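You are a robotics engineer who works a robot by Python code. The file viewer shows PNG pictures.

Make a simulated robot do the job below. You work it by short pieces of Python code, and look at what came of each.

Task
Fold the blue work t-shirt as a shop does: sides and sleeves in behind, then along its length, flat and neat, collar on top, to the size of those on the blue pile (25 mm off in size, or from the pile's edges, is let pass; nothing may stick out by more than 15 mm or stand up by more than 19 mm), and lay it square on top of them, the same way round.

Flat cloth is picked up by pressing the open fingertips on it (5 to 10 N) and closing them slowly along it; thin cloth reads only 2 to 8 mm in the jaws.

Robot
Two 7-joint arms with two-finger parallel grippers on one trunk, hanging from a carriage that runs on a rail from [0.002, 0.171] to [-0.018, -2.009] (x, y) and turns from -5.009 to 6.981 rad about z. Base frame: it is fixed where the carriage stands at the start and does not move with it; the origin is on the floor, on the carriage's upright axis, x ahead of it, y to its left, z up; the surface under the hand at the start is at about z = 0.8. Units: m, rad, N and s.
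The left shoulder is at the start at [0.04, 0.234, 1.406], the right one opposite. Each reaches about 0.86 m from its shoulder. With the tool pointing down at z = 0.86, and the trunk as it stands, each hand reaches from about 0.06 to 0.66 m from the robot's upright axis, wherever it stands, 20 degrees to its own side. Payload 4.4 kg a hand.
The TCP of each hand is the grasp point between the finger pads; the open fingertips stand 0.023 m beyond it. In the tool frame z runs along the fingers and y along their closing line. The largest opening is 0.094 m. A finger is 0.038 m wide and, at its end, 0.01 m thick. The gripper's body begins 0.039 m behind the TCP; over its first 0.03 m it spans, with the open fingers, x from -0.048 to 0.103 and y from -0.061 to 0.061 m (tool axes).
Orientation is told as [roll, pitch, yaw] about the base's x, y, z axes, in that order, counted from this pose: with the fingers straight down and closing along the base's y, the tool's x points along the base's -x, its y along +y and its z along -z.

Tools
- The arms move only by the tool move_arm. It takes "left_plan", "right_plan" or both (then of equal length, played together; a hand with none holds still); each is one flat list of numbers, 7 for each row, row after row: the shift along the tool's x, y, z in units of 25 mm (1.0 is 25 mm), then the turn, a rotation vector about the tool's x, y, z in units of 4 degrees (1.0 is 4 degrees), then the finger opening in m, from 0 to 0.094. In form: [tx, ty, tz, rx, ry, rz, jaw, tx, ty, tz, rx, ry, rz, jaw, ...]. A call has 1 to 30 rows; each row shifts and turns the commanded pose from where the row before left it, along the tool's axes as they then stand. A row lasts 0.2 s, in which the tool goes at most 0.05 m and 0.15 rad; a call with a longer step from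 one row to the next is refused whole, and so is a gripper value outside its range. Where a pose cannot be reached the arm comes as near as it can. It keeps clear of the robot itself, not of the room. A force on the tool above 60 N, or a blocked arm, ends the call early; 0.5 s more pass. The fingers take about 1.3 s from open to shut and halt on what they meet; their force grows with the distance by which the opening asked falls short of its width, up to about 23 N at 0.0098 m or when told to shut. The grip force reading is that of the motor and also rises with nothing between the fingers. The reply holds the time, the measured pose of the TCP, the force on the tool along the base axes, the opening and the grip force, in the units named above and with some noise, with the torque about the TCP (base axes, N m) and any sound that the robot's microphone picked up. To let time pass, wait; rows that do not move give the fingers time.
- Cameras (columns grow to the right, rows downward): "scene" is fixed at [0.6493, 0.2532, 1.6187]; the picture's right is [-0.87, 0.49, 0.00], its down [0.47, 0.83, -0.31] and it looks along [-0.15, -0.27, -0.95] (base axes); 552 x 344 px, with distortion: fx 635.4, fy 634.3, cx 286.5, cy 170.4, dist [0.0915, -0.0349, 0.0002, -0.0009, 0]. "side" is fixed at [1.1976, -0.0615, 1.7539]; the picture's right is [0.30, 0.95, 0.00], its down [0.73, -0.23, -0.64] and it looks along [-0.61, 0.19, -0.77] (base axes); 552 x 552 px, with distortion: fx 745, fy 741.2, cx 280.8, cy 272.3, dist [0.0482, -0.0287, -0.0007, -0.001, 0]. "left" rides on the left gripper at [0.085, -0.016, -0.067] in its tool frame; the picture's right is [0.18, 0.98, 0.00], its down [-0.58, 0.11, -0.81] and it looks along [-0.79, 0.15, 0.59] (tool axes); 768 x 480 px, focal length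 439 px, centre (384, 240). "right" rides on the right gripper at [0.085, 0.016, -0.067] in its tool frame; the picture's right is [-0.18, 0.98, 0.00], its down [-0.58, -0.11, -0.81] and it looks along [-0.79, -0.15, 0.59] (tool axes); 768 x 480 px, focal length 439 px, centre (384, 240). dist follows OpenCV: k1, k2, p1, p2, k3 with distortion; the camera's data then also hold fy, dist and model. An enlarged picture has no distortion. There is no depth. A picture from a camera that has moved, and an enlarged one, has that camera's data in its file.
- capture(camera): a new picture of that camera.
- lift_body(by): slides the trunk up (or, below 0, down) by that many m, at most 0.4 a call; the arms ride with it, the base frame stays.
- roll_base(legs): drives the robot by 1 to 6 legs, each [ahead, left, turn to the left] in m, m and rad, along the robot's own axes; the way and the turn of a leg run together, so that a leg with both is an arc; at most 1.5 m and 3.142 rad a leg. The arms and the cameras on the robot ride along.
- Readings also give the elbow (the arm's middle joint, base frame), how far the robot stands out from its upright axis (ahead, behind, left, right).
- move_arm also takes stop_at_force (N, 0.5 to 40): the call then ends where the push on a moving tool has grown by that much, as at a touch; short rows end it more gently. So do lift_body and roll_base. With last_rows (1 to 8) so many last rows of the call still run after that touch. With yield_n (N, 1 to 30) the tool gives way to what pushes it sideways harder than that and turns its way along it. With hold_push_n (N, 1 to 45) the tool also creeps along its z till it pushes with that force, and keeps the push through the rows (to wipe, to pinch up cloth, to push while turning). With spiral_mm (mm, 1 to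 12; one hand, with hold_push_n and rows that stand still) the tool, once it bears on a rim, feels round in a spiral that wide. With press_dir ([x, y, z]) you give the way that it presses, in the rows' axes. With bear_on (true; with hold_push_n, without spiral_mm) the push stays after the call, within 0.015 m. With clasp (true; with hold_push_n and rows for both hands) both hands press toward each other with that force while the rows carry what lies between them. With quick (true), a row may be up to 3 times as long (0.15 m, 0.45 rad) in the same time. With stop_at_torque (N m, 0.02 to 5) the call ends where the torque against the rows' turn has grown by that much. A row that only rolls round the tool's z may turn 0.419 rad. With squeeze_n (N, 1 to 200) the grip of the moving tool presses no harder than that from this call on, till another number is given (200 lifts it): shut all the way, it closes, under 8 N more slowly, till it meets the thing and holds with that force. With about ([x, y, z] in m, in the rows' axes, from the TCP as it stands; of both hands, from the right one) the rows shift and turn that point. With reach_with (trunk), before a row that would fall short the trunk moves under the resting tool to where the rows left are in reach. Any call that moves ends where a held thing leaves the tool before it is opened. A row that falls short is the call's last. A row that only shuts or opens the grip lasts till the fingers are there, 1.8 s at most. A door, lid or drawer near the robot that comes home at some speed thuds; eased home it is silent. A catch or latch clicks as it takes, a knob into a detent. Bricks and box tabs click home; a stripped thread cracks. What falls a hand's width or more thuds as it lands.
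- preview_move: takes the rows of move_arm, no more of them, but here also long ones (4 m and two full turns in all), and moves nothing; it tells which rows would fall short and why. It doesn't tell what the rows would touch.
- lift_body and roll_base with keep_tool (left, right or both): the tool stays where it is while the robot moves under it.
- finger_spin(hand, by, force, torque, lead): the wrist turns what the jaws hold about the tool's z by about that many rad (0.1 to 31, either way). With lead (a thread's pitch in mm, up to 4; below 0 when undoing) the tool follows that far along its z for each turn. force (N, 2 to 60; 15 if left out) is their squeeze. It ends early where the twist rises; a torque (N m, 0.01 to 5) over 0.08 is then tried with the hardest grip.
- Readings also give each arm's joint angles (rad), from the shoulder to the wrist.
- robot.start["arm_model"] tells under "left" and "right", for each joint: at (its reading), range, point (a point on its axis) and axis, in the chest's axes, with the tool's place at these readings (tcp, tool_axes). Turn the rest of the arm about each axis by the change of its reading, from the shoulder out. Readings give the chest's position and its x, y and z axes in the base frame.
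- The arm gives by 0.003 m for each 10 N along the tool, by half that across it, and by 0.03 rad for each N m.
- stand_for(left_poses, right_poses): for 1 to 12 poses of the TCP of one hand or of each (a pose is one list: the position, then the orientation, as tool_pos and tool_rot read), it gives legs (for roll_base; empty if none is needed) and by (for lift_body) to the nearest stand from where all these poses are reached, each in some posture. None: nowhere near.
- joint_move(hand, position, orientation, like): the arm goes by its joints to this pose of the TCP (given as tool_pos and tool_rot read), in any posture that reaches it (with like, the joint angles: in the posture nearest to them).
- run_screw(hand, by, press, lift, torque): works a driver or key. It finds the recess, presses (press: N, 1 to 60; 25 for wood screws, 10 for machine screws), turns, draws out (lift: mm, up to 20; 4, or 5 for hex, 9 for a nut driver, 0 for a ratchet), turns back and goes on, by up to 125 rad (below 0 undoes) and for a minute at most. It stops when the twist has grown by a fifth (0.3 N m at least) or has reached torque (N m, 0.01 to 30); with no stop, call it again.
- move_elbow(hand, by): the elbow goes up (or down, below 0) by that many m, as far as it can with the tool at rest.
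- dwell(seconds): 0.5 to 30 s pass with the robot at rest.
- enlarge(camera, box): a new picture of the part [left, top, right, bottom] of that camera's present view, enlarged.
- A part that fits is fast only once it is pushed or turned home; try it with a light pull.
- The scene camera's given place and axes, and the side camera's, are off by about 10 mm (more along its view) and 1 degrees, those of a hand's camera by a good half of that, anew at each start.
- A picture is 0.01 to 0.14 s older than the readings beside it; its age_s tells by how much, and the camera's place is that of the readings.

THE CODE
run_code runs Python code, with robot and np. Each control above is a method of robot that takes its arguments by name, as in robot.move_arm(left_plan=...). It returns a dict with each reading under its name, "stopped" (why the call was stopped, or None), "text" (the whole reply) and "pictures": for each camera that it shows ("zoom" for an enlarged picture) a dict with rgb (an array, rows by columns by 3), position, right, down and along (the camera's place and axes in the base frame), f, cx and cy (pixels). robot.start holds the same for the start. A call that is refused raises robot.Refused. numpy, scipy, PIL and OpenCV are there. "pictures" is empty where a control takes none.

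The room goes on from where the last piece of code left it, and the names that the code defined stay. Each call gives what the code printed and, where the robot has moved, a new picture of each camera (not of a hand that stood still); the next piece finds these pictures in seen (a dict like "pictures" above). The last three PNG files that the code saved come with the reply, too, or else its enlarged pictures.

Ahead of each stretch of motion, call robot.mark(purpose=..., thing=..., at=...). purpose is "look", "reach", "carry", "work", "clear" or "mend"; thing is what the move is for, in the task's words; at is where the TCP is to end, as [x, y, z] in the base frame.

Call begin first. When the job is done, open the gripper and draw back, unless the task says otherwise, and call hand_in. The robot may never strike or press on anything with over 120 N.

Request:
begin()

```text
The code runs in /workdir/runs/start0.
time_s: 0.0
left_tool_pos: [0.505, 0.2761, 1.0642]
left_tool_rot: [0.0, 0.0, 0.0]
left_force: [0.0, 0.0, 0.0]
left_ft_torque: [0.0, 0.0, 0.0]
left_gripper_width: 0.0941
left_finger_force: 0.0
left_joint angles: [0.461, 0.445, -0.344, 1.742, 0.602, -2.007, 0.424]
left_elbow: [0.219, 0.386, 1.112]
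right_tool_pos: [0.5355, -0.1095, 1.1128]
right_tool_rot: [0.002, 0.0, -0.004]
right_force: [0.0, 0.0, 0.0]
right_ft_torque: [0.0, 0.0, 0.0]
right_gripper_width: 0.0941
right_finger_force: 0.0
right_joint angles: [1.052, 0.464, -1.194, 1.627, 1.115, -1.709, 1.047]
right_elbow: [0.348, -0.376, 1.244]
trunk travel left (down, up): [-0.543, 0.227]
robot x, y, heading: [-0.0002, 0.0008, 0.005]
stands out: [0.59, 0.09, 0.46, 0.45]
chest position: [0.0, -0.0, 1.406]
chest axes: [[1.0, 0.0, 0.0], [0.0, 1.0, 0.0], [0.0, 0.0, 1.0]]
at 0 s; pictures: scene, right, left, side
```

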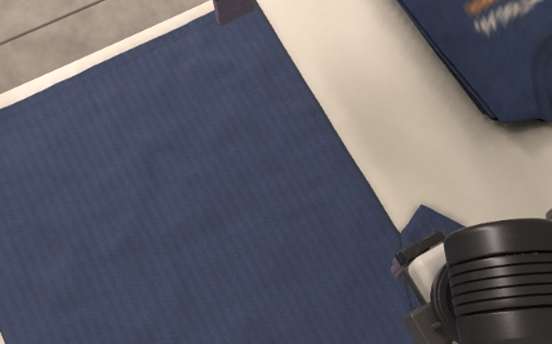

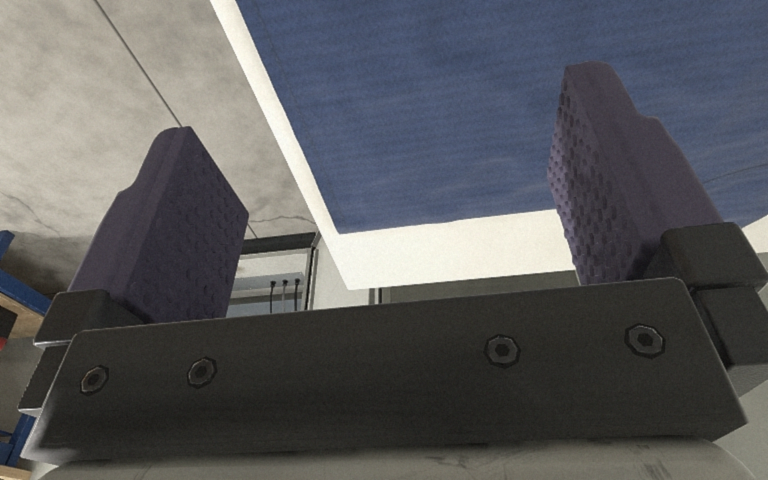

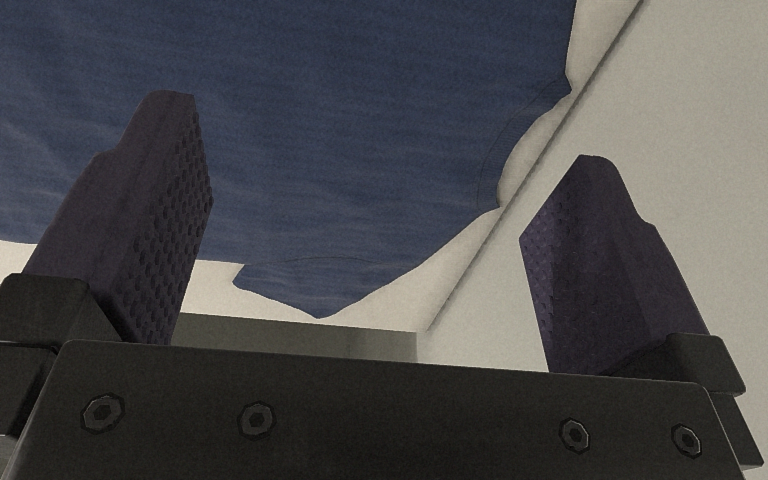

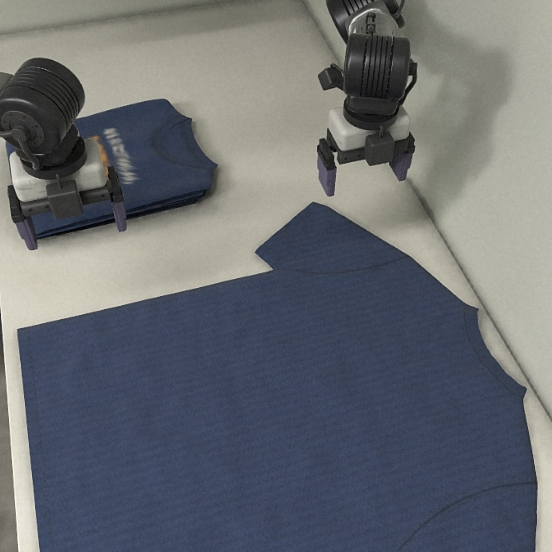

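```python
import json
s=robot.start
print(s.keys())
for k,v in s['pictures'].items():
    print(k,{a:(b if a!='rgb' else b.shape) for a,b in v.items()})
print(s['arm_model'])
print(s['text'])
```

```text
dict_keys(['stopped', 'text', 'time_s', 'left_tool_pos', 'left_tool_rot', 'left_force', 'left_ft_torque', 'left_gripper_width', 'left_finger_force', 'left_joint angles', 'left_elbow', 'right_tool_pos', 'right_tool_rot', 'right_force', 'right_ft_torque', 'right_gripper_width', 'right_finger_force', 'right_joint angles', 'right_elbow', 'trunk travel left (down, up)', 'robot x, y, heading', 'stands out', 'chest position', 'chest axes', 'pictures', 'arm_model'])
scene {'position': array([0.6493, 0.2532, 1.6187]), 'right': array([-0.8695,  0.494 ,  0.    ]), 'down': array([ 0.4693,  0.826 , -0.3122]), 'along': array([-0.1542, -0.2714, -0.95  ]), 'f': 635.4, 'cx': 286.5, 'cy': 170.4, 'fy': 634.3, 'dist': array([ 0.0915, -0.0349,  0.0002, -0.0009,  0.    ]), 'model': 'radial', 'age_s': 0.106, 'rgb': (344, 552, 3)}
right {'position': array([ 0.4514, -0.0935,  1.1804]), 'right': array([0.1873, 0.9823, 0.0023]), 'down': array([ 0.5807, -0.1126,  0.8063]), 'along': array([ 0.7923, -0.1497, -0.5915]), 'f': 438.6, 'cx': 384.0, 'cy': 240.0, 'age_s': 0.032, 'rgb': (480, 768, 3)}
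left {'position': array([0.4213, 0.2596, 1.1322]), 'right': array([-1.840e-01,  9.829e-01,  8.000e-04]), 'down': array([0.5812, 0.1082, 0.8065]), 'along': array([ 0.7927,  0.149 , -0.5911]), 'f': 438.6, 'cx': 384.0, 'cy': 240.0, 'age_s': 0.043, 'rgb': (480, 768, 3)}
side {'position': array([ 1.1976, -0.0615,  1.7539]), 'right': array([0.2972, 0.9548, 0.    ]), 'down': array([ 0.733 , -0.2281, -0.6409]), 'along': array([-0.6119,  0.1904, -0.7677]), 'f': 745.0, 'cx': 280.8, 'cy': 272.3, 'fy': 741.2, 'dist': array([ 0.0482, -0.0287, -0.0007, -0.001 ,  0.    ]), 'model': 'radial', 'age_s': 0.097, 'rgb': (552, 552, 3)}
{'left': {'at': [0.46147, 0.44488, -0.34453, 1.74114, 0.60144, -2.00626, 0.42446], 'range': [[-1.15192, 2.96706], [-0.40143, 2.56563], [-2.56563, 2.56563], [0.03491, 2.51327], [-2.86234, 2.86234], [-2.00713, 2.00713], [-3.00197, 3.00197]], 'point': [[0.04, 0.1614, 0.0], [0.04, 0.2344, 0.0], [0.0852, 0.2827, -0.0908], [0.2189, 0.386, -0.2936], [0.3222, 0.3587, -0.2731], [0.505, 0.2761, -0.1797], [0.505, 0.2761, -0.2347]], 'axis': [[0.0, -1.0, 0.0], [0.8954, 0.0, 0.4453], [-0.4019, -0.4303, 0.8083], [-0.1221, -0.8496, -0.513], [-0.8263, 0.3734, -0.4217], [-0.4118, -0.9113, 0.0001], [0.0002, 0.0, 1.0]], 'slides': [False, False, False, False, False, False, False], 'tcp': [0.505, 0.2761, -0.3417], 'tool_axes': [[-1.0, 0.0, 0.0002], [0.0, 1.0, 0.0], [-0.0002, 0.0, -1.0]]}, 'right': {'at': [1.05226, 0.46338, -1.19415, 1.62682, 1.11579, -1.70798, 1.0465], 'range': [[-1.15192, 2.96706], [-0.40143, 2.56563], [-2.56563, 2.56563], [0.03491, 2.51327], [-2.86234, 2.86234], [-2.00713, 2.00713], [-3.00197, 3.00197]], 'point': [[0.04, -0.1614, 0.0], [0.04, -0.2343, 0.0], [0.1273, -0.2846, -0.0498], [0.348, -0.3757, -0.1625], [0.4251, -0.2991, -0.1617], [0.5356, -0.1097, -0.1312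], [0.5355, -0.1096, -0.1862]], 'axis': [[0.0, -1.0, 0.0], [-0.4956, 0.0, -0.8686], [0.777, -0.447, -0.4433], [0.3181, -0.329, 0.8892], [0.4989, 0.8556, 0.1381], [0.8639, -0.5036, -0.0011], [-0.0003, 0.0017, -1.0]], 'slides': [False, False, False, False, False, False, False], 'tcp': [0.5355, -0.1095, -0.2932], 'tool_axes': [[-1.0, 0.0034, 0.0003], [0.0034, 1.0, 0.0017], [-0.0003, 0.0017, -1.0]]}}
time_s: 0.0
left_tool_pos: [0.505, 0.2761, 1.0642]
left_tool_rot: [0.0, 0.0, 0.0]
left_force: [0.0, 0.0, 0.0]
left_ft_torque: [0.0, 0.0, 0.0]
left_gripper_width: 0.0941
left_finger_force: 0.0
left_joint angles: [0.461, 0.445, -0.344, 1.742, 0.602, -2.007, 0.424]
left_elbow: [0.219, 0.386, 1.112]
right_tool_pos: [0.5355, -0.1095, 1.1128]
right_tool_rot: [0.002, 0.0, -0.004]
right_force: [0.0, 0.0, 0.0]
right_ft_torque: [0.0, 0.0, 0.0]
right_gripper_width: 0.0941
right_finger_force: 0.0
right_joint angles: [1.052, 0.464, -1.194, 1.627, 1.115, -1.709, 1.047]
right_elbow: [0.348, -0.376, 1.244]
trunk travel left (down, up): [-0.543, 0.227]
robot x, y, heading: [-0.0002, 0.0008, 0.005]
stands out: [0.59, 0.09, 0.46, 0.45]
chest position: [0.0, -0.0, 1.406]
chest axes: [[1.0, 0.0, 0.0], [0.0, 1.0, 0.0], [0.0, 0.0, 1.0]]
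at 0 s; pictures: none, as the robot has not moved
```

```python
import cv2
from PIL import Image
from scipy.spatial.transform import Rotation as Rot
def camK(c):
    fx=c['f']; fy=c.get('fy',fx); d=np.array(c.get('dist',np.zeros(5)),float)
    return np.array([[fx,0,c['cx']],[0,fy,c['cy']],[0,0,1.]]),d
def camR(c): return np.array([c['right'],c['down'],c['along']],float)
def proj(c,P):
    P=np.atleast_2d(np.array(P,float)); K,d=camK(c)
    Q=(P-np.array(c['position']))@camR(c).T
    z=np.where(Q[:,2]>1e-3,Q[:,2],np.nan)
    x=Q[:,0]/z;y=Q[:,1]/z
    r2=x*x+y*y
    if np.any(d!=0):
        bad=r2>0.8
        k=1+d[0]*r2+d[1]*r2**2+d[4]*r2**3
        xd=x*k+2*d[2]*x*y+d[3]*(r2+2*x*x); yd=y*k+d[2]*(r2+2*y*y)+2*d[3]*x*y
        xd[bad]=np.nan
    else: xd,yd=x,y
    return np.c_[K[0,0]*xd+K[0,2],K[1,1]*yd+K[1,2]]
def ray(c,uv):
    K,d=camK(c); uv=np.atleast_2d(np.array(uv,float))
    n=cv2.undistortPoints(uv.reshape(-1,1,2),K,d).reshape(-1,2)
    v=np.c_[n,np.ones(len(n))]@camR(c)
    return v/np.linalg.norm(v,axis=1)[:,None]
def bp(c,uv,z=0.8):
    v=ray(c,uv); p=np.array(c['position'])
    return p+v*((z-p[2])/v[:,2])[:,None]
def tri(obs):
    A=np.zeros((3,3));b=np.zeros(3)
    for c,uv in obs:
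        v=ray(c,uv)[0]; M=np.eye(3)-np.outer(v,v); A+=M;b+=M@np.array(c['position'])
    X=np.linalg.solve(A,b)
    return X,[np.round(proj(c,X)[0]-np.array(uv),1) for c,uv in obs]
def ortho(c,z=0.8,xr=(0.0,1.3),yr=(-0.5,0.7),s=800,grid=True,gain=1.0):
    # image: up = +x, left = +y
    H=int((xr[1]-xr[0])*s);W=int((yr[1]-yr[0])*s)
    X=xr[1]-(np.arange(H)+.5)/s;Y=yr[1]-(np.arange(W)+.5)/s
    YY,XX=np.meshgrid(Y,X)
    uv=proj(c,np.c_[XX.ravel(),YY.ravel(),np.full(XX.size,z)])
    uv=np.nan_to_num(uv,nan=-10).astype(np.float32)
    im=cv2.remap(np.ascontiguousarray(c['rgb']),uv[:,0].reshape(H,W),uv[:,1].reshape(H,W),cv2.INTER_CUBIC)
    im=np.clip(im.astype(float)*gain,0,255).astype(np.uint8)
    if grid:
        st=0.1 if (xr[1]-xr[0])>0.55 else 0.05
        ov=im.copy()
        for x in np.arange(np.ceil(xr[0]/st)*st,xr[1]+1e-6,st):
            r=int((xr[1]-x)*s);cv2.line(ov,(0,r),(W,r),(255,255,0),1);cv2.putText(im,'%.2f'%x,(2,r-2),0,0.4,(255,0,0),1);cv2.putText(ov,'%.2f'%x,(2,r-2),0,0.4,(255,0,0),1)
        for y in np.arange(np.ceil(yr[0]/st)*st,yr[1]+1e-6,st):
            q=int((yr[1]-y)*s);cv2.line(ov,(q,0),(q,H),(255,255,0),1);cv2.putText(im,'%.2f'%y,(q+2,12),0,0.4,(255,0,0),1);cv2.putText(ov,'%.2f'%y,(q+2,12),0,0.4,(255,0,0),1)
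        im=cv2.addWeighted(im,0.7,ov,0.3,0)
    return im
def save(im,n): Image.fromarray(im).save(n)
P0=s['pictures']
save(ortho(P0['side']),'o_side.png')
save(ortho(P0['scene']),'o_scene.png')
a=ortho(P0['left']);b=ortho(P0['right'])
save(np.hstack([a,b]),'o_hands.png')
```

```text
at 0 s; pictures: o_side.png, o_scene.png, o_hands.png
```

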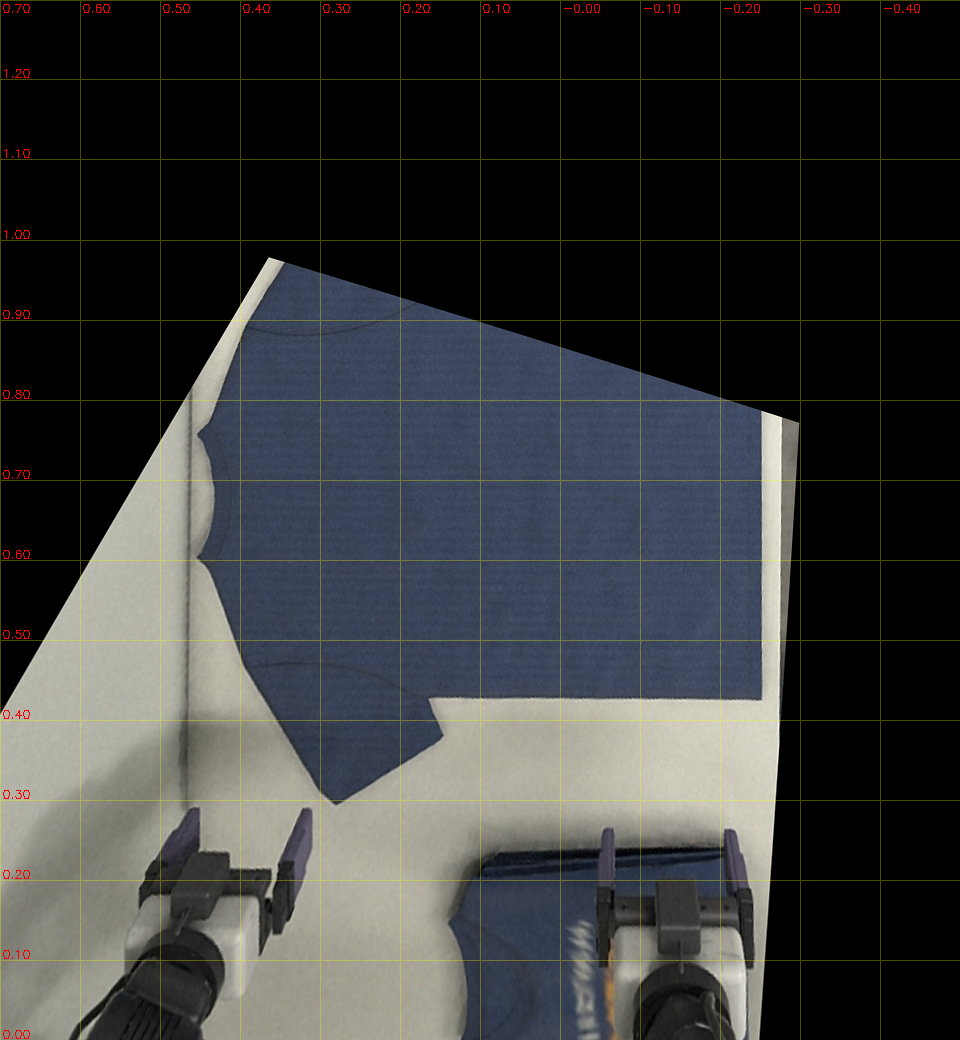

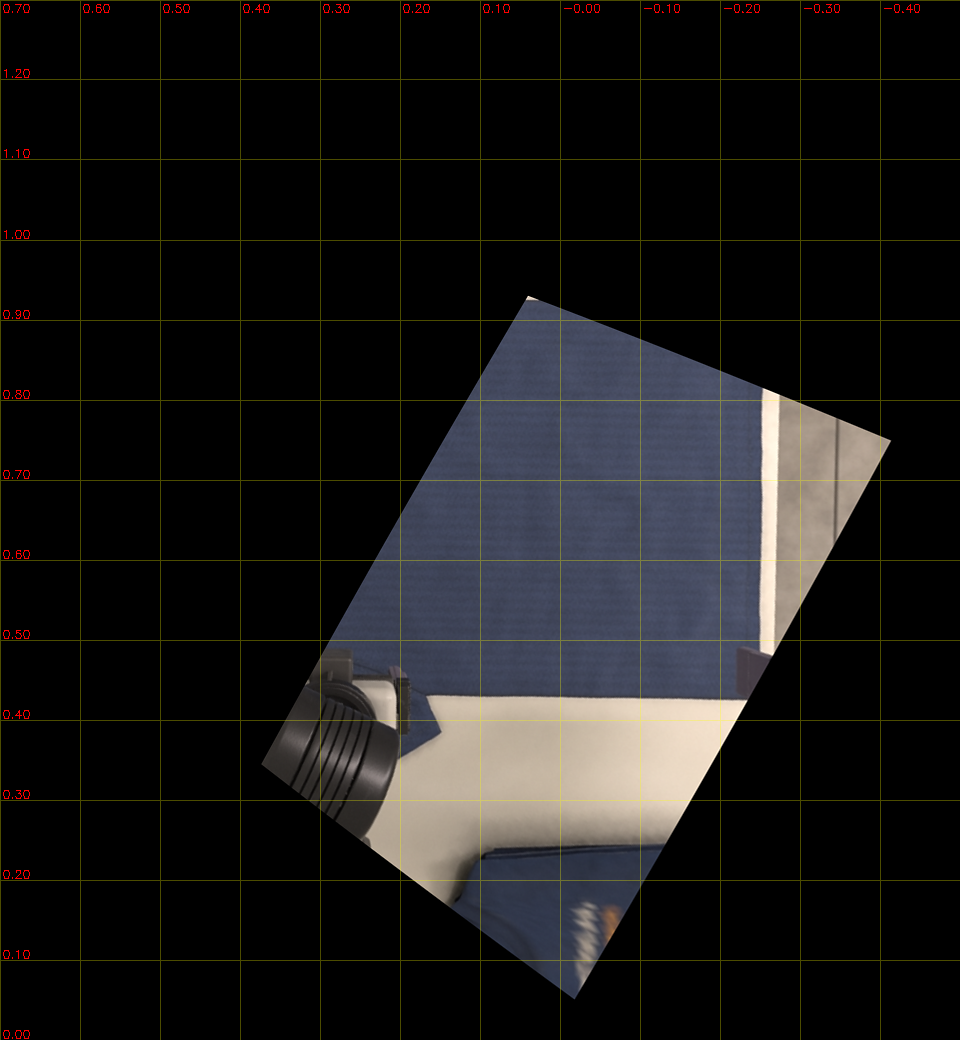

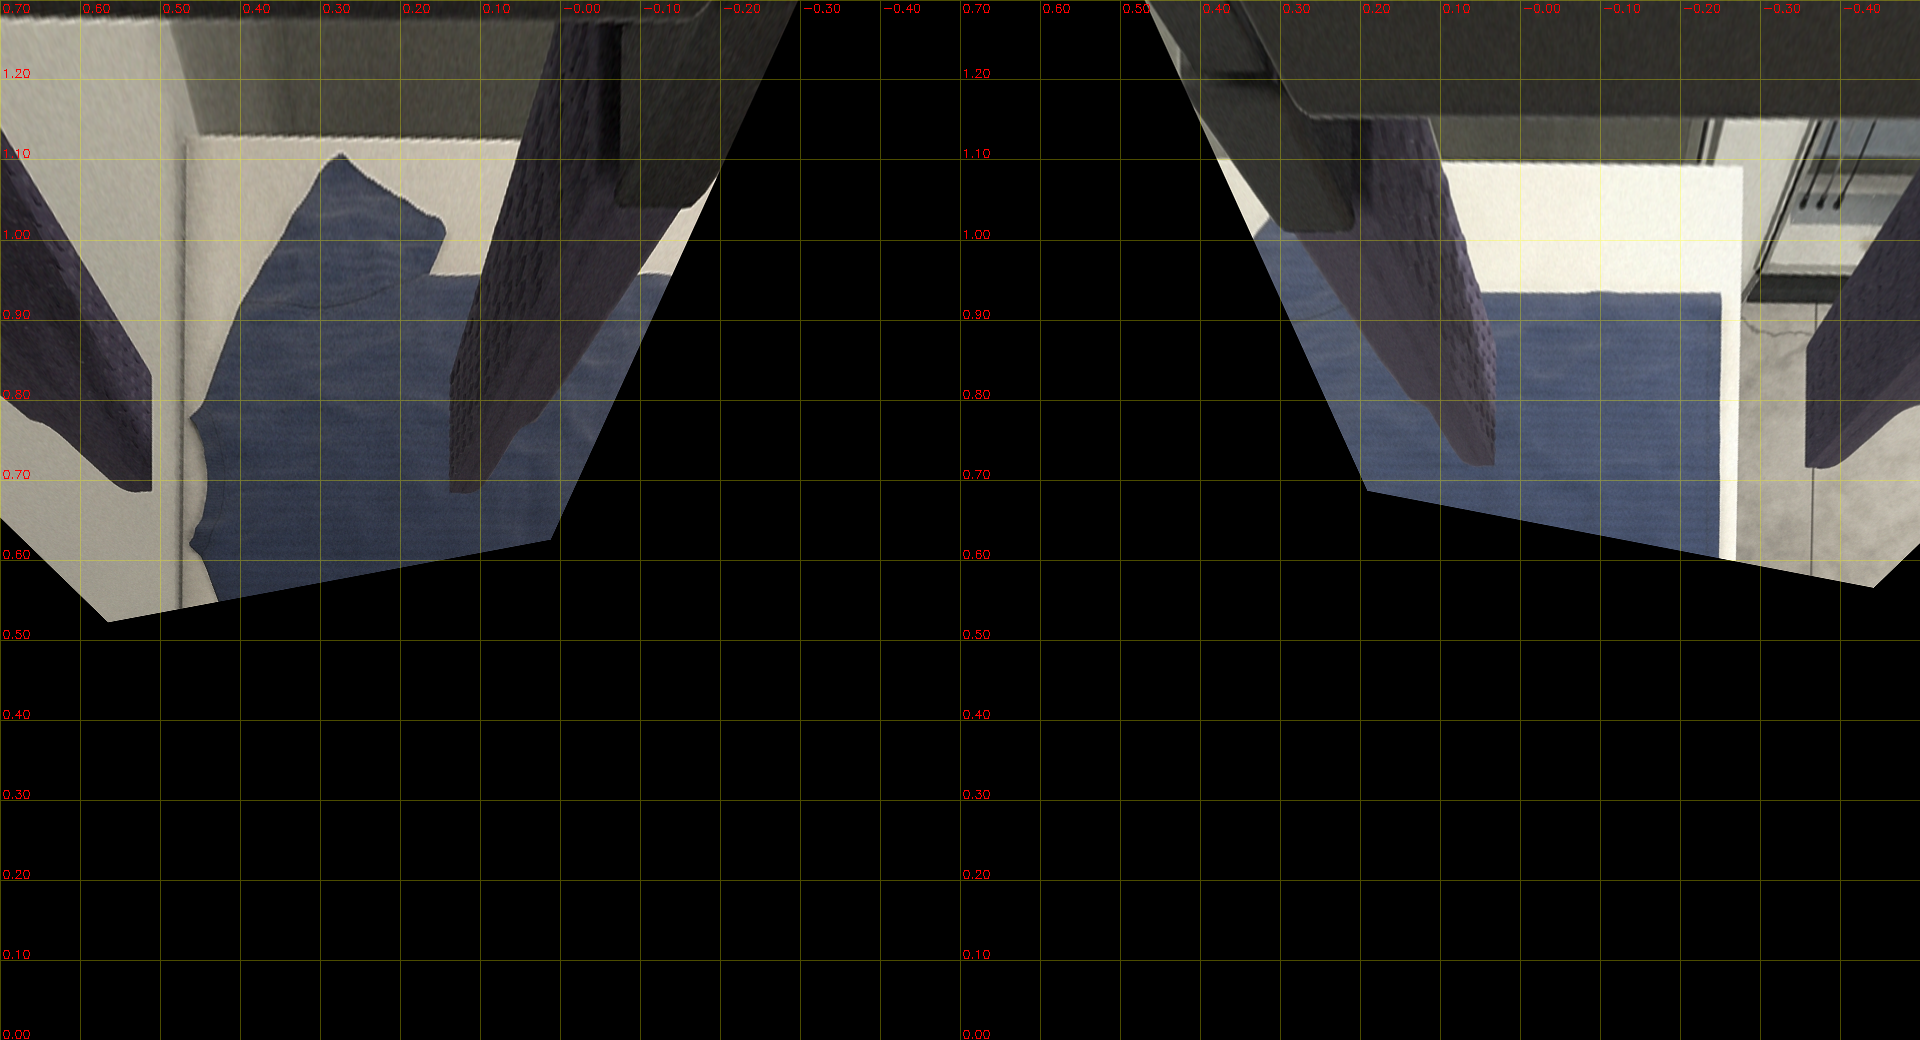

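```python
import time
t=time.time()
z1=robot.enlarge(camera='side',box=[0,60,240,260])['pictures']['zoom']
z2=robot.enlarge(camera='side',box=[130,85,240,215])['pictures']['zoom']
z3=robot.enlarge(camera='scene',box=[385,0,552,140])['pictures']['zoom']
print(time.time()-t)
for z in (z1,z2,z3): print({a:(b if a!='rgb' else b.shape) for a,b in z.items()})
```

```text
0.9955174922943115
{'position': array([ 1.1976, -0.0615,  1.7539]), 'right': array([0.2972, 0.9548, 0.    ]), 'down': array([ 0.733 , -0.2281, -0.6409]), 'along': array([-0.6119,  0.1904, -0.7677]), 'f': 1726.8, 'cx': 645.9, 'cy': 536.3, 'age_s': 0.097, 'rgb': (552, 552, 3)}
{'position': array([ 1.1976, -0.0615,  1.7539]), 'right': array([0.2972, 0.9548, 0.    ]), 'down': array([ 0.733 , -0.2281, -0.6409]), 'along': array([-0.6119,  0.1904, -0.7677]), 'f': 3159.0, 'cx': 680.7, 'cy': 795.2, 'age_s': 0.097, 'rgb': (552, 552, 3)}
{'position': array([0.6493, 0.2532, 1.6187]), 'right': array([-0.8695,  0.494 ,  0.    ]), 'down': array([ 0.4693,  0.826 , -0.3122]), 'along': array([-0.1542, -0.2714, -0.95  ]), 'f': 1581.3, 'cx': -149.9, 'cy': 421.4, 'age_s': 0.106, 'rgb': (347, 552, 3)}
at 0 s; pictures: 002_zoom.png, 003_zoom.png, 004_zoom.png
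```

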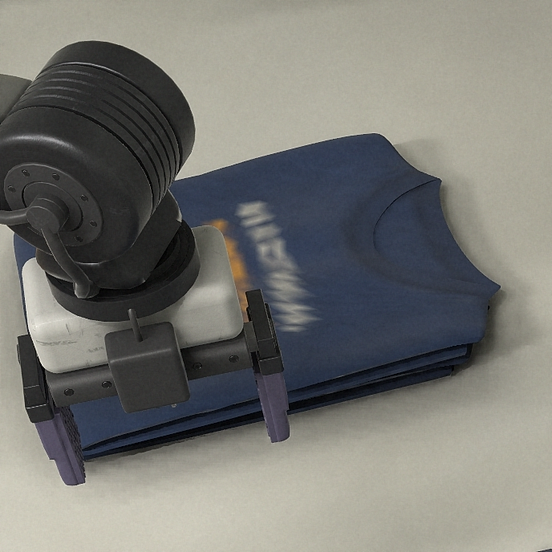

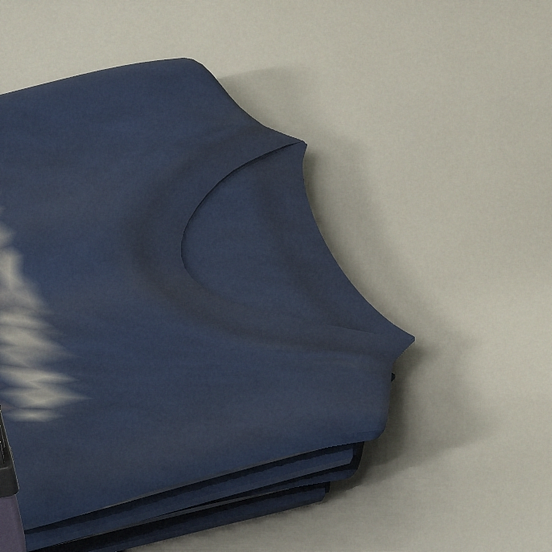

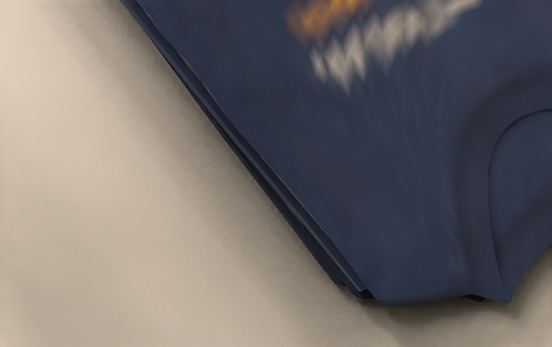

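```python
print('neck pt',tri([(z2,(414,340)),(z3,(510,302))]))
print('corner',tri([(z2,(380,437)),(z3,(380,302))]))
print('armpit',tri([(P0['side'],(273,269)),(P0['scene'],(400,233))]))
print('sleeve low',tri([(P0['side'],(255,251)),(P0['scene'],(422,205))]))
for h in (0.84,0.85,0.86):
    print(h,np.round(bp(z2,[(414,340),(305,142),(380,437),(190,59),(25,530),(0,95)],h),3).tolist())
    print(h,np.round(bp(z1,[(85,450),(15,235),(20,290),(180,180)],h),3).tolist())
save(np.hstack([ortho(z1,0.85,(-0.1,0.35),(-0.3,0.2),1600,gain=1.5),ortho(z3,0.85,(-0.1,0.35),(-0.3,0.2),1600,gain=1.5)]),'p.png')
z4=robot.enlarge(camera='side',box=[400,260,552,420])['pictures']['zoom']
z5=robot.enlarge(camera='side',box=[240,180,420,300])['pictures']['zoom']
save(np.hstack([z4['rgb'],z5['rgb']]),'q.png')
```

```text
neck pt (array([0.16619174, 0.13949376, 0.81293619]), [array([6.5, 4. ]), array([ 0.9, -6. ])])
corner (array([0.23682651, 0.10736871, 0.82817565]), [array([5.6, 3.4]), array([ 0.7, -5.1])])
armpit (array([0.42890156, 0.16616241, 0.80109595]), [array([1.2, 0.5]), array([ 0.1, -1.6])])
sleeve low (array([0.38332796, 0.14844242, 0.80309328]), [array([1.4, 0.6]), array([ 0.1, -1.9])])
0.84 [[0.193, 0.132, 0.84], [0.048, 0.117, 0.84], [0.247, 0.103, 0.84], [-0.027, 0.079, 0.84], [0.257, -0.047, 0.84], [-0.027, -0.01, 0.84]]
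0.84 [[0.272, -0.196, 0.84], [0.015, -0.227, 0.84], [0.084, -0.228, 0.84], [-0.015, -0.09, 0.84]]
0.85 [[0.204, 0.129, 0.85], [0.061, 0.115, 0.85], [0.257, 0.102, 0.85], [-0.014, 0.078, 0.85], [0.267, -0.047, 0.85], [-0.014, -0.011, 0.85]]
0.85 [[0.282, -0.195, 0.85], [0.028, -0.225, 0.85], [0.096, -0.226, 0.85], [-0.002, -0.09, 0.85]]
0.86 [[0.215, 0.127, 0.86], [0.073, 0.113, 0.86], [0.267, 0.1, 0.86], [-0.001, 0.076, 0.86], [0.277, -0.047, 0.86], [-0.0, -0.011, 0.86]]
0.86 [[0.292, -0.193, 0.86], [0.041, -0.223, 0.86], [0.108, -0.224, 0.86], [0.011, -0.09, 0.86]]
at 0 s; pictures: p.png, q.png
```

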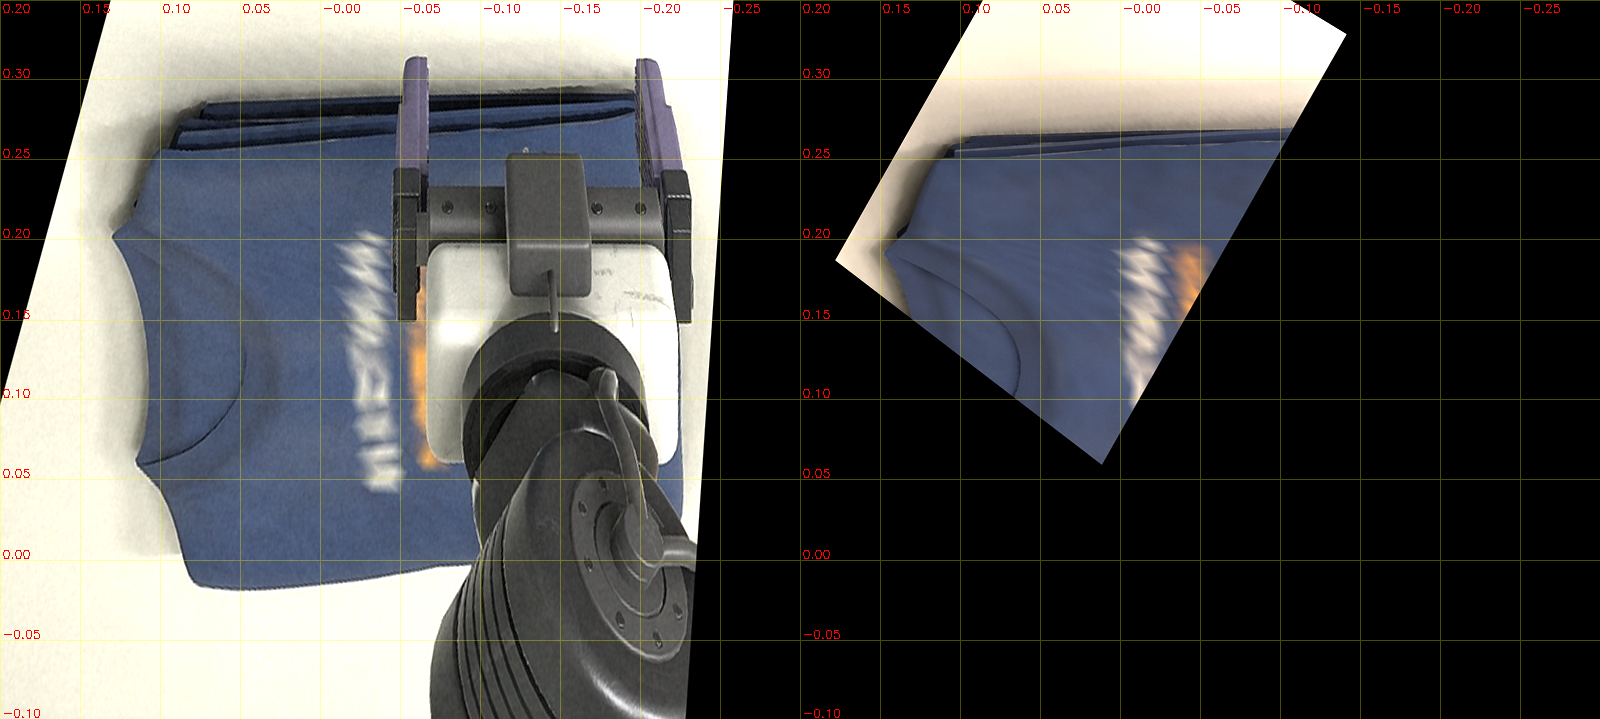

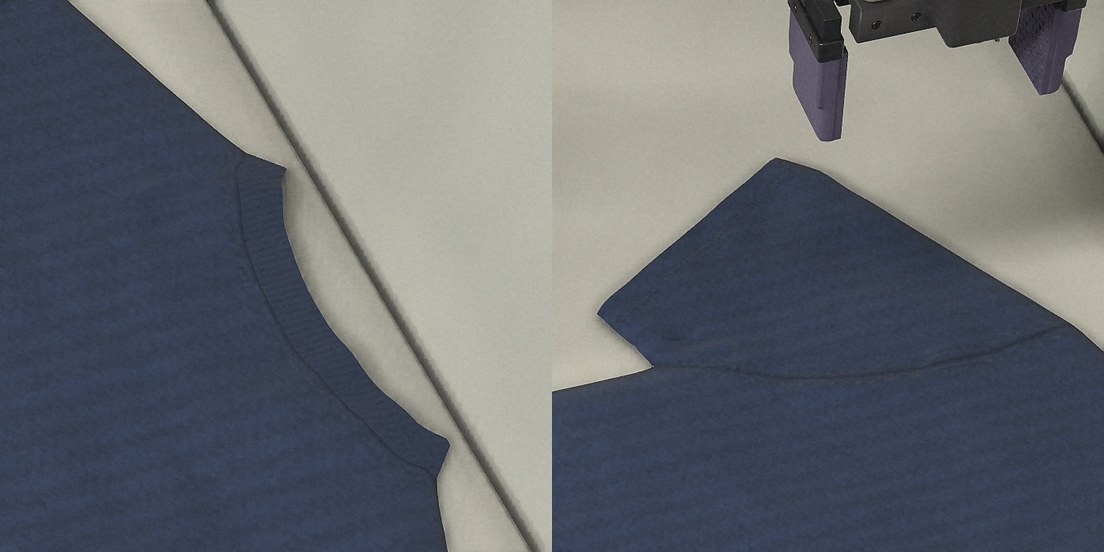

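```python
from scipy.optimize import least_squares
from scipy.interpolate import PchipInterpolator, CubicSpline
R0=np.diag([-1.,1,-1])
def RM(rpy): return Rot.from_euler('xyz',rpy).as_matrix()@R0
def RD(r=0,p=0,y=0): return RM(np.radians([r,p,y]))
def rpy(R): return Rot.from_matrix(R@R0.T).as_euler('xyz')
AM=s['arm_model']
def fk(h,q,chest=(0,0,1.406),hd=0.):
    m=AM[h]; R=np.eye(3); t=np.zeros(3); pts=[]
    for i in range(7):
        p=np.array(m['point'][i]); a=np.array(m['axis'][i]); a=a/np.linalg.norm(a)
        pts.append(R@p+t)
        Ri=Rot.from_rotvec(a*(q[i]-m['at'][i])).as_matrix()
        t=R@(p-Ri@p)+t; R=R@Ri
    C=Rot.from_euler('z',hd).as_matrix(); c=np.array(chest)
    return C@(R@np.array(m['tcp'])+t)+c, C@R@np.array(m['tool_axes']).T, np.array(pts)@C.T+c
def ik(h,p,R,q0,chest=(0,0,1.406),hd=0.,w=0.002):
    lo,hi=np.array(AM[h]['range']).T; q0=np.clip(q0,lo+1e-3,hi-1e-3)
    def f(q):
        a,B,_=fk(h,q,chest,hd)
        return np.r_[a-p,0.2*Rot.from_matrix(B@R.T).as_rotvec(),w*(q-q0)]
    r=least_squares(f,q0,bounds=(lo,hi)); e=f(r.x)
    return r.x,np.linalg.norm(e[:3]),np.linalg.norm(e[3:6])/0.2,fk(h,r.x,chest,hd)[2]
ST=dict(s)
def upd(r):
    for k,v in r.items():
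        if k!='pictures': ST[k]=v
    return r
def pose(h): return np.array(ST[h+'_tool_pos'],float),RM(ST[h+'_tool_rot'])
def show(r=None):
    r=r or ST
    print('t',ST['time_s'],'stopped',r.get('stopped'),'base',ST['robot x, y, heading'],'chest',ST['chest position'])
    for h in('left','right'):
        print(' ',h,ST[h+'_tool_pos'],np.degrees(ST[h+'_tool_rot']).round(1).tolist(),'F',ST[h+'_force'],'w',ST[h+'_gripper_width'],'g',ST[h+'_finger_force'],'elb',ST[h+'_elbow'],'q',ST[h+'_joint angles'])
def torows(h,seq,start=None):
    p,R=start or pose(h); out=[]
    for (p2,R2,j) in seq:
        out+=list(R.T@(np.array(p2)-p)/0.025)+list(np.degrees(Rot.from_matrix(R.T@R2).as_rotvec())/4)+[float(j)]
        p,R=np.array(p2),R2
    return [float(x) for x in out]
def steps(rows):
    a=np.array(rows).reshape(-1,7); return round(np.linalg.norm(a[:,:3],axis=1).max()*.025,4),round(np.radians(np.linalg.norm(a[:,3:6],axis=1).max()*4),3),len(a)
def path(h,way,n,ease=True,start=None,j0=None,ts=None):
    # way: list of (pos, R, jaw); smooth path through them from the present pose
    p0,Rs=start or pose(h)
    j0=min(0.094,max(0,ST[h+'_gripper_width'])) if j0 is None else j0
    Ps=np.array([p0]+[w[0] for w in way],float); Rl=[Rs]+[w[1] for w in way]; J=np.array([j0]+[w[2] for w in way])
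    if ts is None:
        d=[max(np.linalg.norm(Ps[i+1]-Ps[i]),Rot.from_matrix(Rl[i].T@Rl[i+1]).magnitude()/3,1e-4) for i in range(len(way))]
        u=np.r_[0,np.cumsum(d)]
    else: u=np.r_[0,ts]
    u=u/u[-1]
    x=np.arange(1,n+1)/n
    if ease: x=0.55*x+0.45*(0.5-0.5*np.cos(np.pi*x))
    x=np.clip(x,0,1)
    from scipy.spatial.transform import Slerp
    P=PchipInterpolator(u,Ps)(x); Rr=Slerp(u,Rot.from_matrix(np.array(Rl)))(x).as_matrix(); jj=np.interp(x,u,J)
    return [(P[i],Rr[i],float(np.clip(jj[i],0,0.094))) for i in range(n)]
def go(L=None,Rr=None,prev=False,**kw):
    a={}
    if L is not None: a['left_plan']=torows('left',L)
    if Rr is not None: a['right_plan']=torows('right',Rr)
    print({k:steps(v) for k,v in a.items()})
    if prev:
        r=robot.preview_move(**a); print(r['text']); return r
    r=upd(robot.move_arm(**a,**kw)); show(r); return r
for h in('left','right'):
    print(fk(h,s[h+'_joint angles'])[0],s[h+'_tool_pos'])
z6=robot.enlarge(camera='side',box=[305,120,425,210])['pictures']['zoom']
z7=robot.enlarge(camera='scene',box=[200,0,280,50])['pictures']['zoom']
import os; print(os.cpu_count())
```

```text
[0.50474074 0.2761312  1.0644037 ] [0.505, 0.2761, 1.0642]
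[ 0.53551018 -0.11002486  1.11270691] [0.5355, -0.1095, 1.1128]
2
at 0 s; pictures: 007_zoom.png, 008_zoom.png
```

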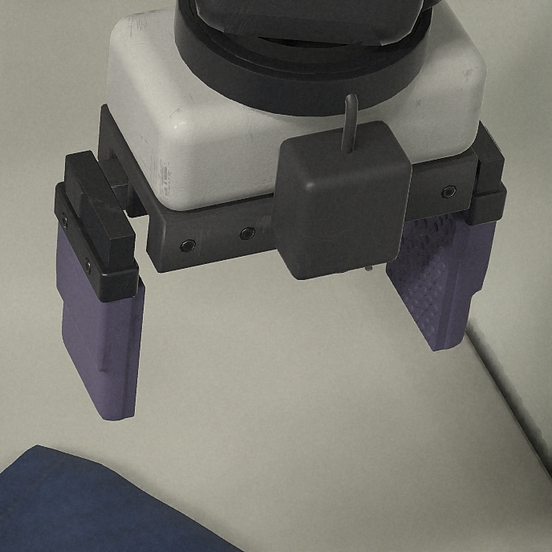

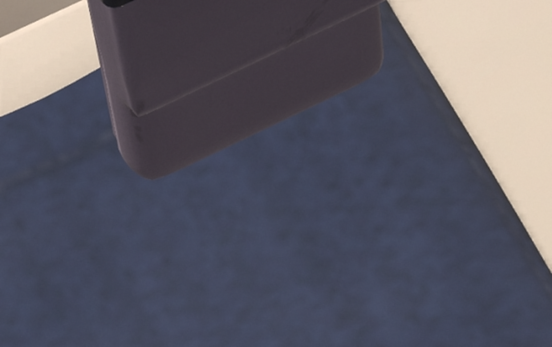

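```python
def chk(keys,chest,hd,q0=None):
    for h in keys:
        q=np.array(ST[h+'_joint angles']) if q0 is None else np.array(q0[h])
        for p,R in keys[h]:
            q,e,er,pts=ik(h,np.array(p),R,q,chest,hd)
            print(' ',h,p,np.degrees(rpy(R)).round(0),'err',round(e,4),round(er,3),'q',q.round(2),'elb',pts[3].round(3))
keys={'left':[((0.335,0.275,0.83),RD(0,-15,0)),((0.22,0.27,0.92),RD(0,0,0)),((0.11,0.265,0.92),RD(0,10,0)),((0.31,0.265,1.0),RD(0,25,0)),((0.52,0.265,0.84),RD(0,45,0))],
'right':[((0.445,-0.21,0.83),RD(0,-15,0)),((0.33,-0.22,0.91),RD(0,0,0)),((0.22,-0.22,0.91),RD(0,10,0)),((0.31,-0.22,0.92),RD(0,25,0)),((0.41,-0.22,0.84),RD(0,45,0))]}
for ch,hd in(((0,-0.08,1.406),-10),((0,-0.08,1.32),-10),((0,-0.08,1.32),-20)):
    print(ch,hd);chk(keys,ch,np.radians(hd))
print(np.round(bp(P0['side'],[(18,329),(273,269),(255,251),(314,202),(478,309),(526,388),(413,258),(538,484)],0.802),3))
```

```text
(0, -0.08, 1.406) -10
  left (0.335, 0.275, 0.83) [  0. -15.   0.] err 0.0 0.0 q [-0.47  0.52  0.    1.79  0.39 -1.05  0.32] elb [-0.005  0.347  1.101]
  left (0.22, 0.27, 0.92) [0. 0. 0.] err 0.0 0.0 q [-0.78  0.59  0.13  2.2   0.51 -1.4   0.43] elb [-0.074  0.387  1.165]
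  left (0.11, 0.265, 0.92) [ 0. 10.  0.] err 0.0 0.0 q [-1.02  0.55  0.12  2.28  0.49 -1.39  0.43] elb [-0.135  0.385  1.214]
  left (0.31, 0.265, 1.0) [ 0. 25.  0.] err 0.0 0.0 q [-0.27  0.81 -0.03  2.07  1.   -2.01  0.61] elb [0.088 0.416 1.147]
  left (0.52, 0.265, 0.84) [ 0. 45.  0.] err 0.0136 0.055 q [ 0.78  0.34 -0.48  0.18  0.61 -1.7  -0.11] elb [0.367 0.207 1.172]
  right (0.445, -0.21, 0.83) [  0. -15.   0.] err 0.0 0.0 q [ 0.68  0.3  -1.48  1.32  0.52 -1.07  1.06] elb [ 0.214 -0.439  1.123]
  right (0.33, -0.22, 0.91) [0. 0. 0.] err 0.0 0.0 q [ 0.68  0.5  -1.49  1.82  0.73 -1.43  1.18] elb [ 0.188 -0.506  1.142]
  right (0.22, -0.22, 0.91) [ 0. 10.  0.] err 0.0 0.0 q [ 0.58  0.58 -1.55  2.01  0.76 -1.51  1.29] elb [ 0.146 -0.525  1.129]
  right (0.31, -0.22, 0.92) [ 0. 25.  0.] err 0.0 0.0 q [ 0.69  0.44 -1.41  1.67  1.14 -1.64  1.04] elb [ 0.202 -0.486  1.138]
  right (0.41, -0.22, 0.84) [ 0. 45.  0.] err 0.0002 0.001 q [ 0.8  -0.1  -1.35  0.37  1.26 -1.71  0.33] elb [ 0.276 -0.297  1.153]
(0, -0.08, 1.32) -10
  left (0.335, 0.275, 0.83) [  0. -15.   0.] err 0.0 0.0 q [-0.52  0.48  0.17  2.06  0.43 -1.3   0.26] elb [-0.025  0.342  1.019]
  left (0.22, 0.27, 0.92) [0. 0. 0.] err 0.0 0.0 q [-0.79  0.52  0.34  2.44  0.6  -1.67  0.37] elb [-0.091  0.371  1.074]
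  left (0.11, 0.265, 0.92) [ 0. 10.  0.] err 0.0035 0.008 q [-1.08  0.42  0.36  2.51  0.58 -1.64  0.32] elb [-0.17   0.354  1.134]
  left (0.31, 0.265, 1.0) [ 0. 25.  0.] err 0.0 0.0 q [-0.25  1.03  0.01  2.23  1.31 -2.01  0.82] elb [0.119 0.462 1.124]
  left (0.52, 0.265, 0.84) [ 0. 45.  0.] err 0.0001 0.0 q [ 0.69  0.57 -0.7   0.75  0.99 -2.01  0.16] elb [0.334 0.286 1.082]
  right (0.445, -0.21, 0.83) [  0. -15.   0.] err 0.0 0.0 q [ 0.76  0.39 -1.44  1.59  0.58 -1.28  1.1 ] elb [ 0.224 -0.473  1.062]
  right (0.33, -0.22, 0.91) [0. 0. 0.] err 0.0 0.0 q [ 0.77  0.54 -1.42  2.03  0.84 -1.61  1.25] elb [ 0.205 -0.522  1.081]
  right (0.22, -0.22, 0.91) [ 0. 10.  0.] err 0.0 0.0 q [ 0.66  0.6  -1.48  2.23  0.88 -1.69  1.4 ] elb [ 0.165 -0.536  1.063]
  right (0.31, -0.22, 0.92) [ 0. 25.  0.] err 0.0 0.0 q [ 0.77  0.48 -1.34  1.87  1.25 -1.79  1.17] elb [ 0.216 -0.503  1.076]
  right (0.41, -0.22, 0.84) [ 0. 45.  0.] err 0.0 0.0 q [ 0.83  0.15 -1.33  0.98  1.38 -1.88  0.68] elb [ 0.272 -0.391  1.073]
(0, -0.08, 1.32) -20
  left (0.335, 0.275, 0.83) [  0. -15.   0.] err 0.0 0.0 q [-0.69  0.32  0.42  2.1   0.45 -1.26  0.18] elb [-0.028  0.316  1.03 ]
  left (0.22, 0.27, 0.92) [0. 0. 0.] err 0.0 0.0 q [-0.97  0.3   0.54  2.46  0.6  -1.6   0.27] elb [-0.099  0.34   1.1  ]
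  left (0.11, 0.265, 0.92) [ 0. 10.  0.] err 0.0012 0.003 q [-1.15  0.04  0.57  2.51  0.55 -1.63  0.06] elb [-0.182  0.269  1.144]
  left (0.31, 0.265, 1.0) [ 0. 25.  0.] err 0.0 0.0 q [-0.68  0.9   0.46  2.31  1.27 -2.01  0.76] elb [0.11  0.45  1.129]
  left (0.52, 0.265, 0.84) [ 0. 45.  0.] err 0.0001 0.0 q [ 0.43  0.77 -0.51  0.98  1.11 -2.01  0.25] elb [0.335 0.313 1.077]
  right (0.445, -0.21, 0.83) [  0. -15.   0.] err 0.0 0.0 q [ 0.8   0.21 -1.5   1.45  0.61 -1.25  0.99] elb [ 0.195 -0.45   1.063]
  right (0.33, -0.22, 0.91) [0. 0. 0.] err 0.0 0.0 q [ 0.83  0.37 -1.48  1.91  0.86 -1.61  1.14] elb [ 0.173 -0.506  1.079]
  right (0.22, -0.22, 0.91) [ 0. 10.  0.] err 0.0 0.0 q [ 0.73  0.46 -1.54  2.13  0.92 -1.72  1.29] elb [ 0.13  -0.525  1.061]
  right (0.31, -0.22, 0.92) [ 0. 25.  0.] err 0.0 0.0 q [ 0.83  0.3  -1.41  1.74  1.25 -1.83  1.07] elb [ 0.187 -0.485  1.076]
  right (0.41, -0.22, 0.84) [ 0. 45.  0.] err 0.0001 0.0 q [ 0.89 -0.12 -1.41  0.68  1.32 -1.89  0.5 ] elb [ 0.254 -0.343  1.091]
[[ 0.428 -0.25   0.802]
 [ 0.428  0.164  0.802]
 [ 0.38   0.147  0.802]
 [ 0.298  0.281  0.802]
 [ 0.606  0.452  0.802]
 [ 0.758  0.452  0.802]
 [ 0.475  0.397  0.802]
 [ 0.895  0.393  0.802]]
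at 0 s; pictures: none, as the robot has not moved
```

```python
from scipy.spatial.transform import Slerp
def ikstep(h,p,R,q,chest,hd,it=6):
    lo,hi=np.array(AM[h]['range']).T; q=q.copy()
    for _ in range(it):
        a,B,pts=fk(h,q,chest,hd)
        e=np.r_[p-a,0.2*Rot.from_matrix(R@B.T).as_rotvec()]
        if np.linalg.norm(e)<2e-4: break
        J=np.zeros((6,7))
        for i in range(7):
            dq=q.copy();dq[i]+=1e-4; a2,B2,_=fk(h,dq,chest,hd)
            J[:,i]=np.r_[a2-a,0.2*Rot.from_matrix(B2@B.T).as_rotvec()]/1e-4
        free=np.ones(7,bool)
        for _ in range(3):
            Jf=J*free; d=Jf.T@np.linalg.solve(Jf@Jf.T+1e-4*np.eye(6),e)
            bad=((q+d<lo)&(q<=lo+1e-3))|((q+d>hi)&(q>=hi-1e-3))
            if not (bad&free).any(): break
            free&=~bad
        q=np.clip(q+d*min(1,0.25/max(np.abs(d).max(),1e-9)),lo,hi)
    a,B,pts=fk(h,q,chest,hd)
    return q,np.linalg.norm(p-a),Rot.from_matrix(R@B.T).magnitude(),pts
def sim(keys,chest,hd,q0=None,n=6):
    out={}
    for h in keys:
        q=np.array(ST[h+'_joint angles']) if q0 is None else np.array(q0[h])
        p0,Ra,_=fk(h,q,chest,hd)
        for k in keys[h]:
            p,R=np.array(k[0],float),k[1]; sl=Slerp([0,1],Rot.from_matrix([Ra,R])); ym=-9; em=0
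            for u in np.arange(1,n+1)/n:
                q,e,er,pts=ikstep(h,p0+(p-p0)*u,sl(u).as_matrix(),q,chest,hd); ym=max(ym,pts[3][1]); em=max(em,e)
            print(' ',h[0],p.round(3),np.degrees(rpy(R)).round(0),'err %.3f %.2f max %.3f'%(e,er,em),'q',q.round(2),'elb',pts[3].round(2),'ymax %.2f'%ym)
            p0,Ra=p,R
        out[h]=q
    return out
for ch,hd in(((0,-0.18,1.25),-12),((0,-0.18,1.29),-20)):
    print(ch,hd);sim(keys,ch,np.radians(hd))
```

```text
(0, -0.18, 1.25) -12
  l [0.335 0.275 0.83 ] [  0. -15.   0.] err 0.000 0.00 max 0.000 q [-0.74  0.67  0.49  2.09  0.76 -1.27  0.2 ] elb [-0.03  0.32  1.02] ymax 0.32
  l [0.22 0.27 0.92] [0. 0. 0.] err 0.000 0.00 max 0.000 q [-1.08  0.63  0.82  2.41  0.99 -1.58  0.25] elb [-0.1   0.33  1.1 ] ymax 0.33
  l [0.11  0.265 0.92 ] [ 0. 10.  0.] err 0.000 0.00 max 0.000 q [-1.15  0.31  0.9   2.49  0.92 -1.77  0.  ] elb [-0.19  0.24  1.09] ymax 0.32
  l [0.31  0.265 1.   ] [ 0. 25.  0.] err 0.000 0.00 max 0.000 q [-0.81  1.15  0.71  2.18  1.49 -2.    0.57] elb [0.08 0.4  1.14] ymax 0.40
  l [0.52  0.265 0.84 ] [ 0. 45.  0.] err 0.097 0.40 max 0.097 q [-1.15  2.28  0.05  1.36  2.3  -1.06  0.21] elb [0.38 0.27 1.32] ymax 0.41
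  r [ 0.445 -0.21   0.83 ] [  0. -15.   0.] err 0.000 0.00 max 0.000 q [ 0.86  0.16 -1.47  1.61  0.63 -1.47  1.22] elb [ 0.26 -0.51  1.01] ymax -0.51
  r [ 0.33 -0.22  0.91] [0. 0. 0.] err 0.000 0.00 max 0.000 q [ 0.84  0.23 -1.39  2.01  0.91 -1.83  1.41] elb [ 0.25 -0.53  1.01] ymax -0.51
  r [ 0.22 -0.22  0.91] [ 0. 10.  0.] err 0.000 0.00 max 0.000 q [ 0.7   0.25 -1.43  2.21  0.99 -1.95  1.61] elb [ 0.22 -0.53  0.97] ymax -0.53
  r [ 0.31 -0.22  0.92] [ 0. 25.  0.] err 0.000 0.00 max 0.000 q [ 0.8   0.18 -1.27  1.85  1.3  -1.97  1.38] elb [ 0.25 -0.51  1.  ] ymax -0.51
  r [ 0.41 -0.22  0.84] [ 0. 45.  0.] err 0.000 0.00 max 0.000 q [ 0.87 -0.04 -1.28  1.02  1.41 -1.98  0.89] elb [ 0.28 -0.43  1.02] ymax -0.43
(0, -0.18, 1.29) -20
  l [0.335 0.275 0.83 ] [  0. -15.   0.] err 0.000 0.00 max 0.000 q [-0.91  0.58  0.55  2.01  0.75 -1.08  0.2 ] elb [-0.02  0.31  1.08] ymax 0.31
  l [0.22 0.27 0.92] [0. 0. 0.] err 0.000 0.00 max 0.000 q [-1.15  0.41  0.83  2.33  0.91 -1.47  0.13] elb [-0.1   0.29  1.13] ymax 0.32
  l [0.11  0.265 0.92 ] [ 0. 10.  0.] err 0.000 0.00 max 0.000 q [-1.15  0.07  0.92  2.39  0.81 -1.68 -0.17] elb [-0.18  0.19  1.12] ymax 0.27
  l [0.31  0.265 1.   ] [ 0. 25.  0.] err 0.000 0.00 max 0.000 q [-0.95  0.9   0.84  2.18  1.33 -2.    0.46] elb [0.07 0.37 1.15] ymax 0.37
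  l [0.52  0.265 0.84 ] [ 0. 45.  0.] err 0.000 0.00 max 0.000 q [ 0.43  0.91 -0.5   0.88  1.12 -2.    0.05] elb [0.33 0.25 1.08] ymax 0.38
  r [ 0.445 -0.21   0.83 ] [  0. -15.   0.] err 0.000 0.00 max 0.000 q [ 0.83  0.01 -1.54  1.4   0.6  -1.35  1.11] elb [ 0.23 -0.48  1.04] ymax -0.48
  r [ 0.33 -0.22  0.91] [0. 0. 0.] err 0.000 0.00 max 0.000 q [ 0.82  0.12 -1.47  1.85  0.84 -1.75  1.27] elb [ 0.21 -0.52  1.04] ymax -0.49
  r [ 0.22 -0.22  0.91] [ 0. 10.  0.] err 0.000 0.00 max 0.000 q [ 0.69  0.18 -1.51  2.07  0.91 -1.87  1.44] elb [ 0.17 -0.53  1.  ] ymax -0.52
  r [ 0.31 -0.22  0.92] [ 0. 25.  0.] err 0.000 0.00 max 0.000 q [ 0.79  0.06 -1.36  1.68  1.21 -1.93  1.22] elb [ 0.21 -0.5   1.03] ymax -0.50
  r [ 0.41 -0.22  0.84] [ 0. 45.  0.] err 0.000 0.00 max 0.000 q [ 0.89 -0.3  -1.38  0.61  1.31 -1.91  0.62] elb [ 0.26 -0.37  1.07] ymax -0.37
at 0 s; pictures: none, as the robot has not moved
```

```python
CAL=[(dict(ST),P0)]
robot.mark(purpose='reach',thing='near sleeve and hem corner of the blue work t-shirt',at=[0.34,0.275,0.83])
t=time.time()
r=upd(robot.roll_base(legs=[[0,-0.18,-0.26]])); show(r); print(r['text'][:300])
r=upd(robot.lift_body(by=-0.10)); show(r)
print(time.time()-t)
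```

```text
t 1.8 stopped None base [0.0024, -0.1727, -0.263] chest [-0.0011, -0.1761, 1.406]
  left [0.5586, -0.0418, 1.0642] [0.0, 0.0, -15.2] F [0.7, 0.1, -2.0] w 0.0941 g 0.0 elb [0.311, 0.139, 1.112] q [0.461, 0.445, -0.344, 1.742, 0.602, -2.005, 0.424]
  right [0.4872, -0.4219, 1.113] [0.1, 0.0, -15.4] F [-0.8, 0.0, -2.7] w 0.0941 g 0.0 elb [0.236, -0.63, 1.244] q [1.052, 0.463, -1.194, 1.627, 1.115, -1.709, 1.047]
time_s: 1.8
left_tool_pos: [0.5586, -0.0418, 1.0642]
left_tool_rot: [0.0, 0.0, -0.265]
left_force: [0.7, 0.1, -2.0]
left_ft_torque: [0.06, 0.03, 0.04]
left_gripper_width: 0.0941
left_finger_force: 0.0
left_joint angles: [0.461, 0.445, -0.344, 1.742, 0.602, -2.005, 0.424]
left_elbow: [0.311, 0.139, 1
t 3.6 stopped None base [0.0024, -0.1732, -0.263] chest [-0.001, -0.1765, 1.3062]
  left [0.5588, -0.0418, 0.9653] [0.0, 0.0, -15.2] F [2.1, -1.5, 2.3] w 0.0941 g 0.0 elb [0.311, 0.139, 1.013] q [0.463, 0.445, -0.344, 1.742, 0.602, -2.007, 0.424]
  right [0.4874, -0.4223, 1.014] [0.1, 0.0, -15.4] F [-0.9, -1.8, -3.0] w 0.0941 g 0.1 elb [0.236, -0.63, 1.144] q [1.052, 0.463, -1.19, 1.628, 1.115, -1.71, 1.045]
1.9266414642333984
at 4 s; pictures: scene, right, left, side
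```

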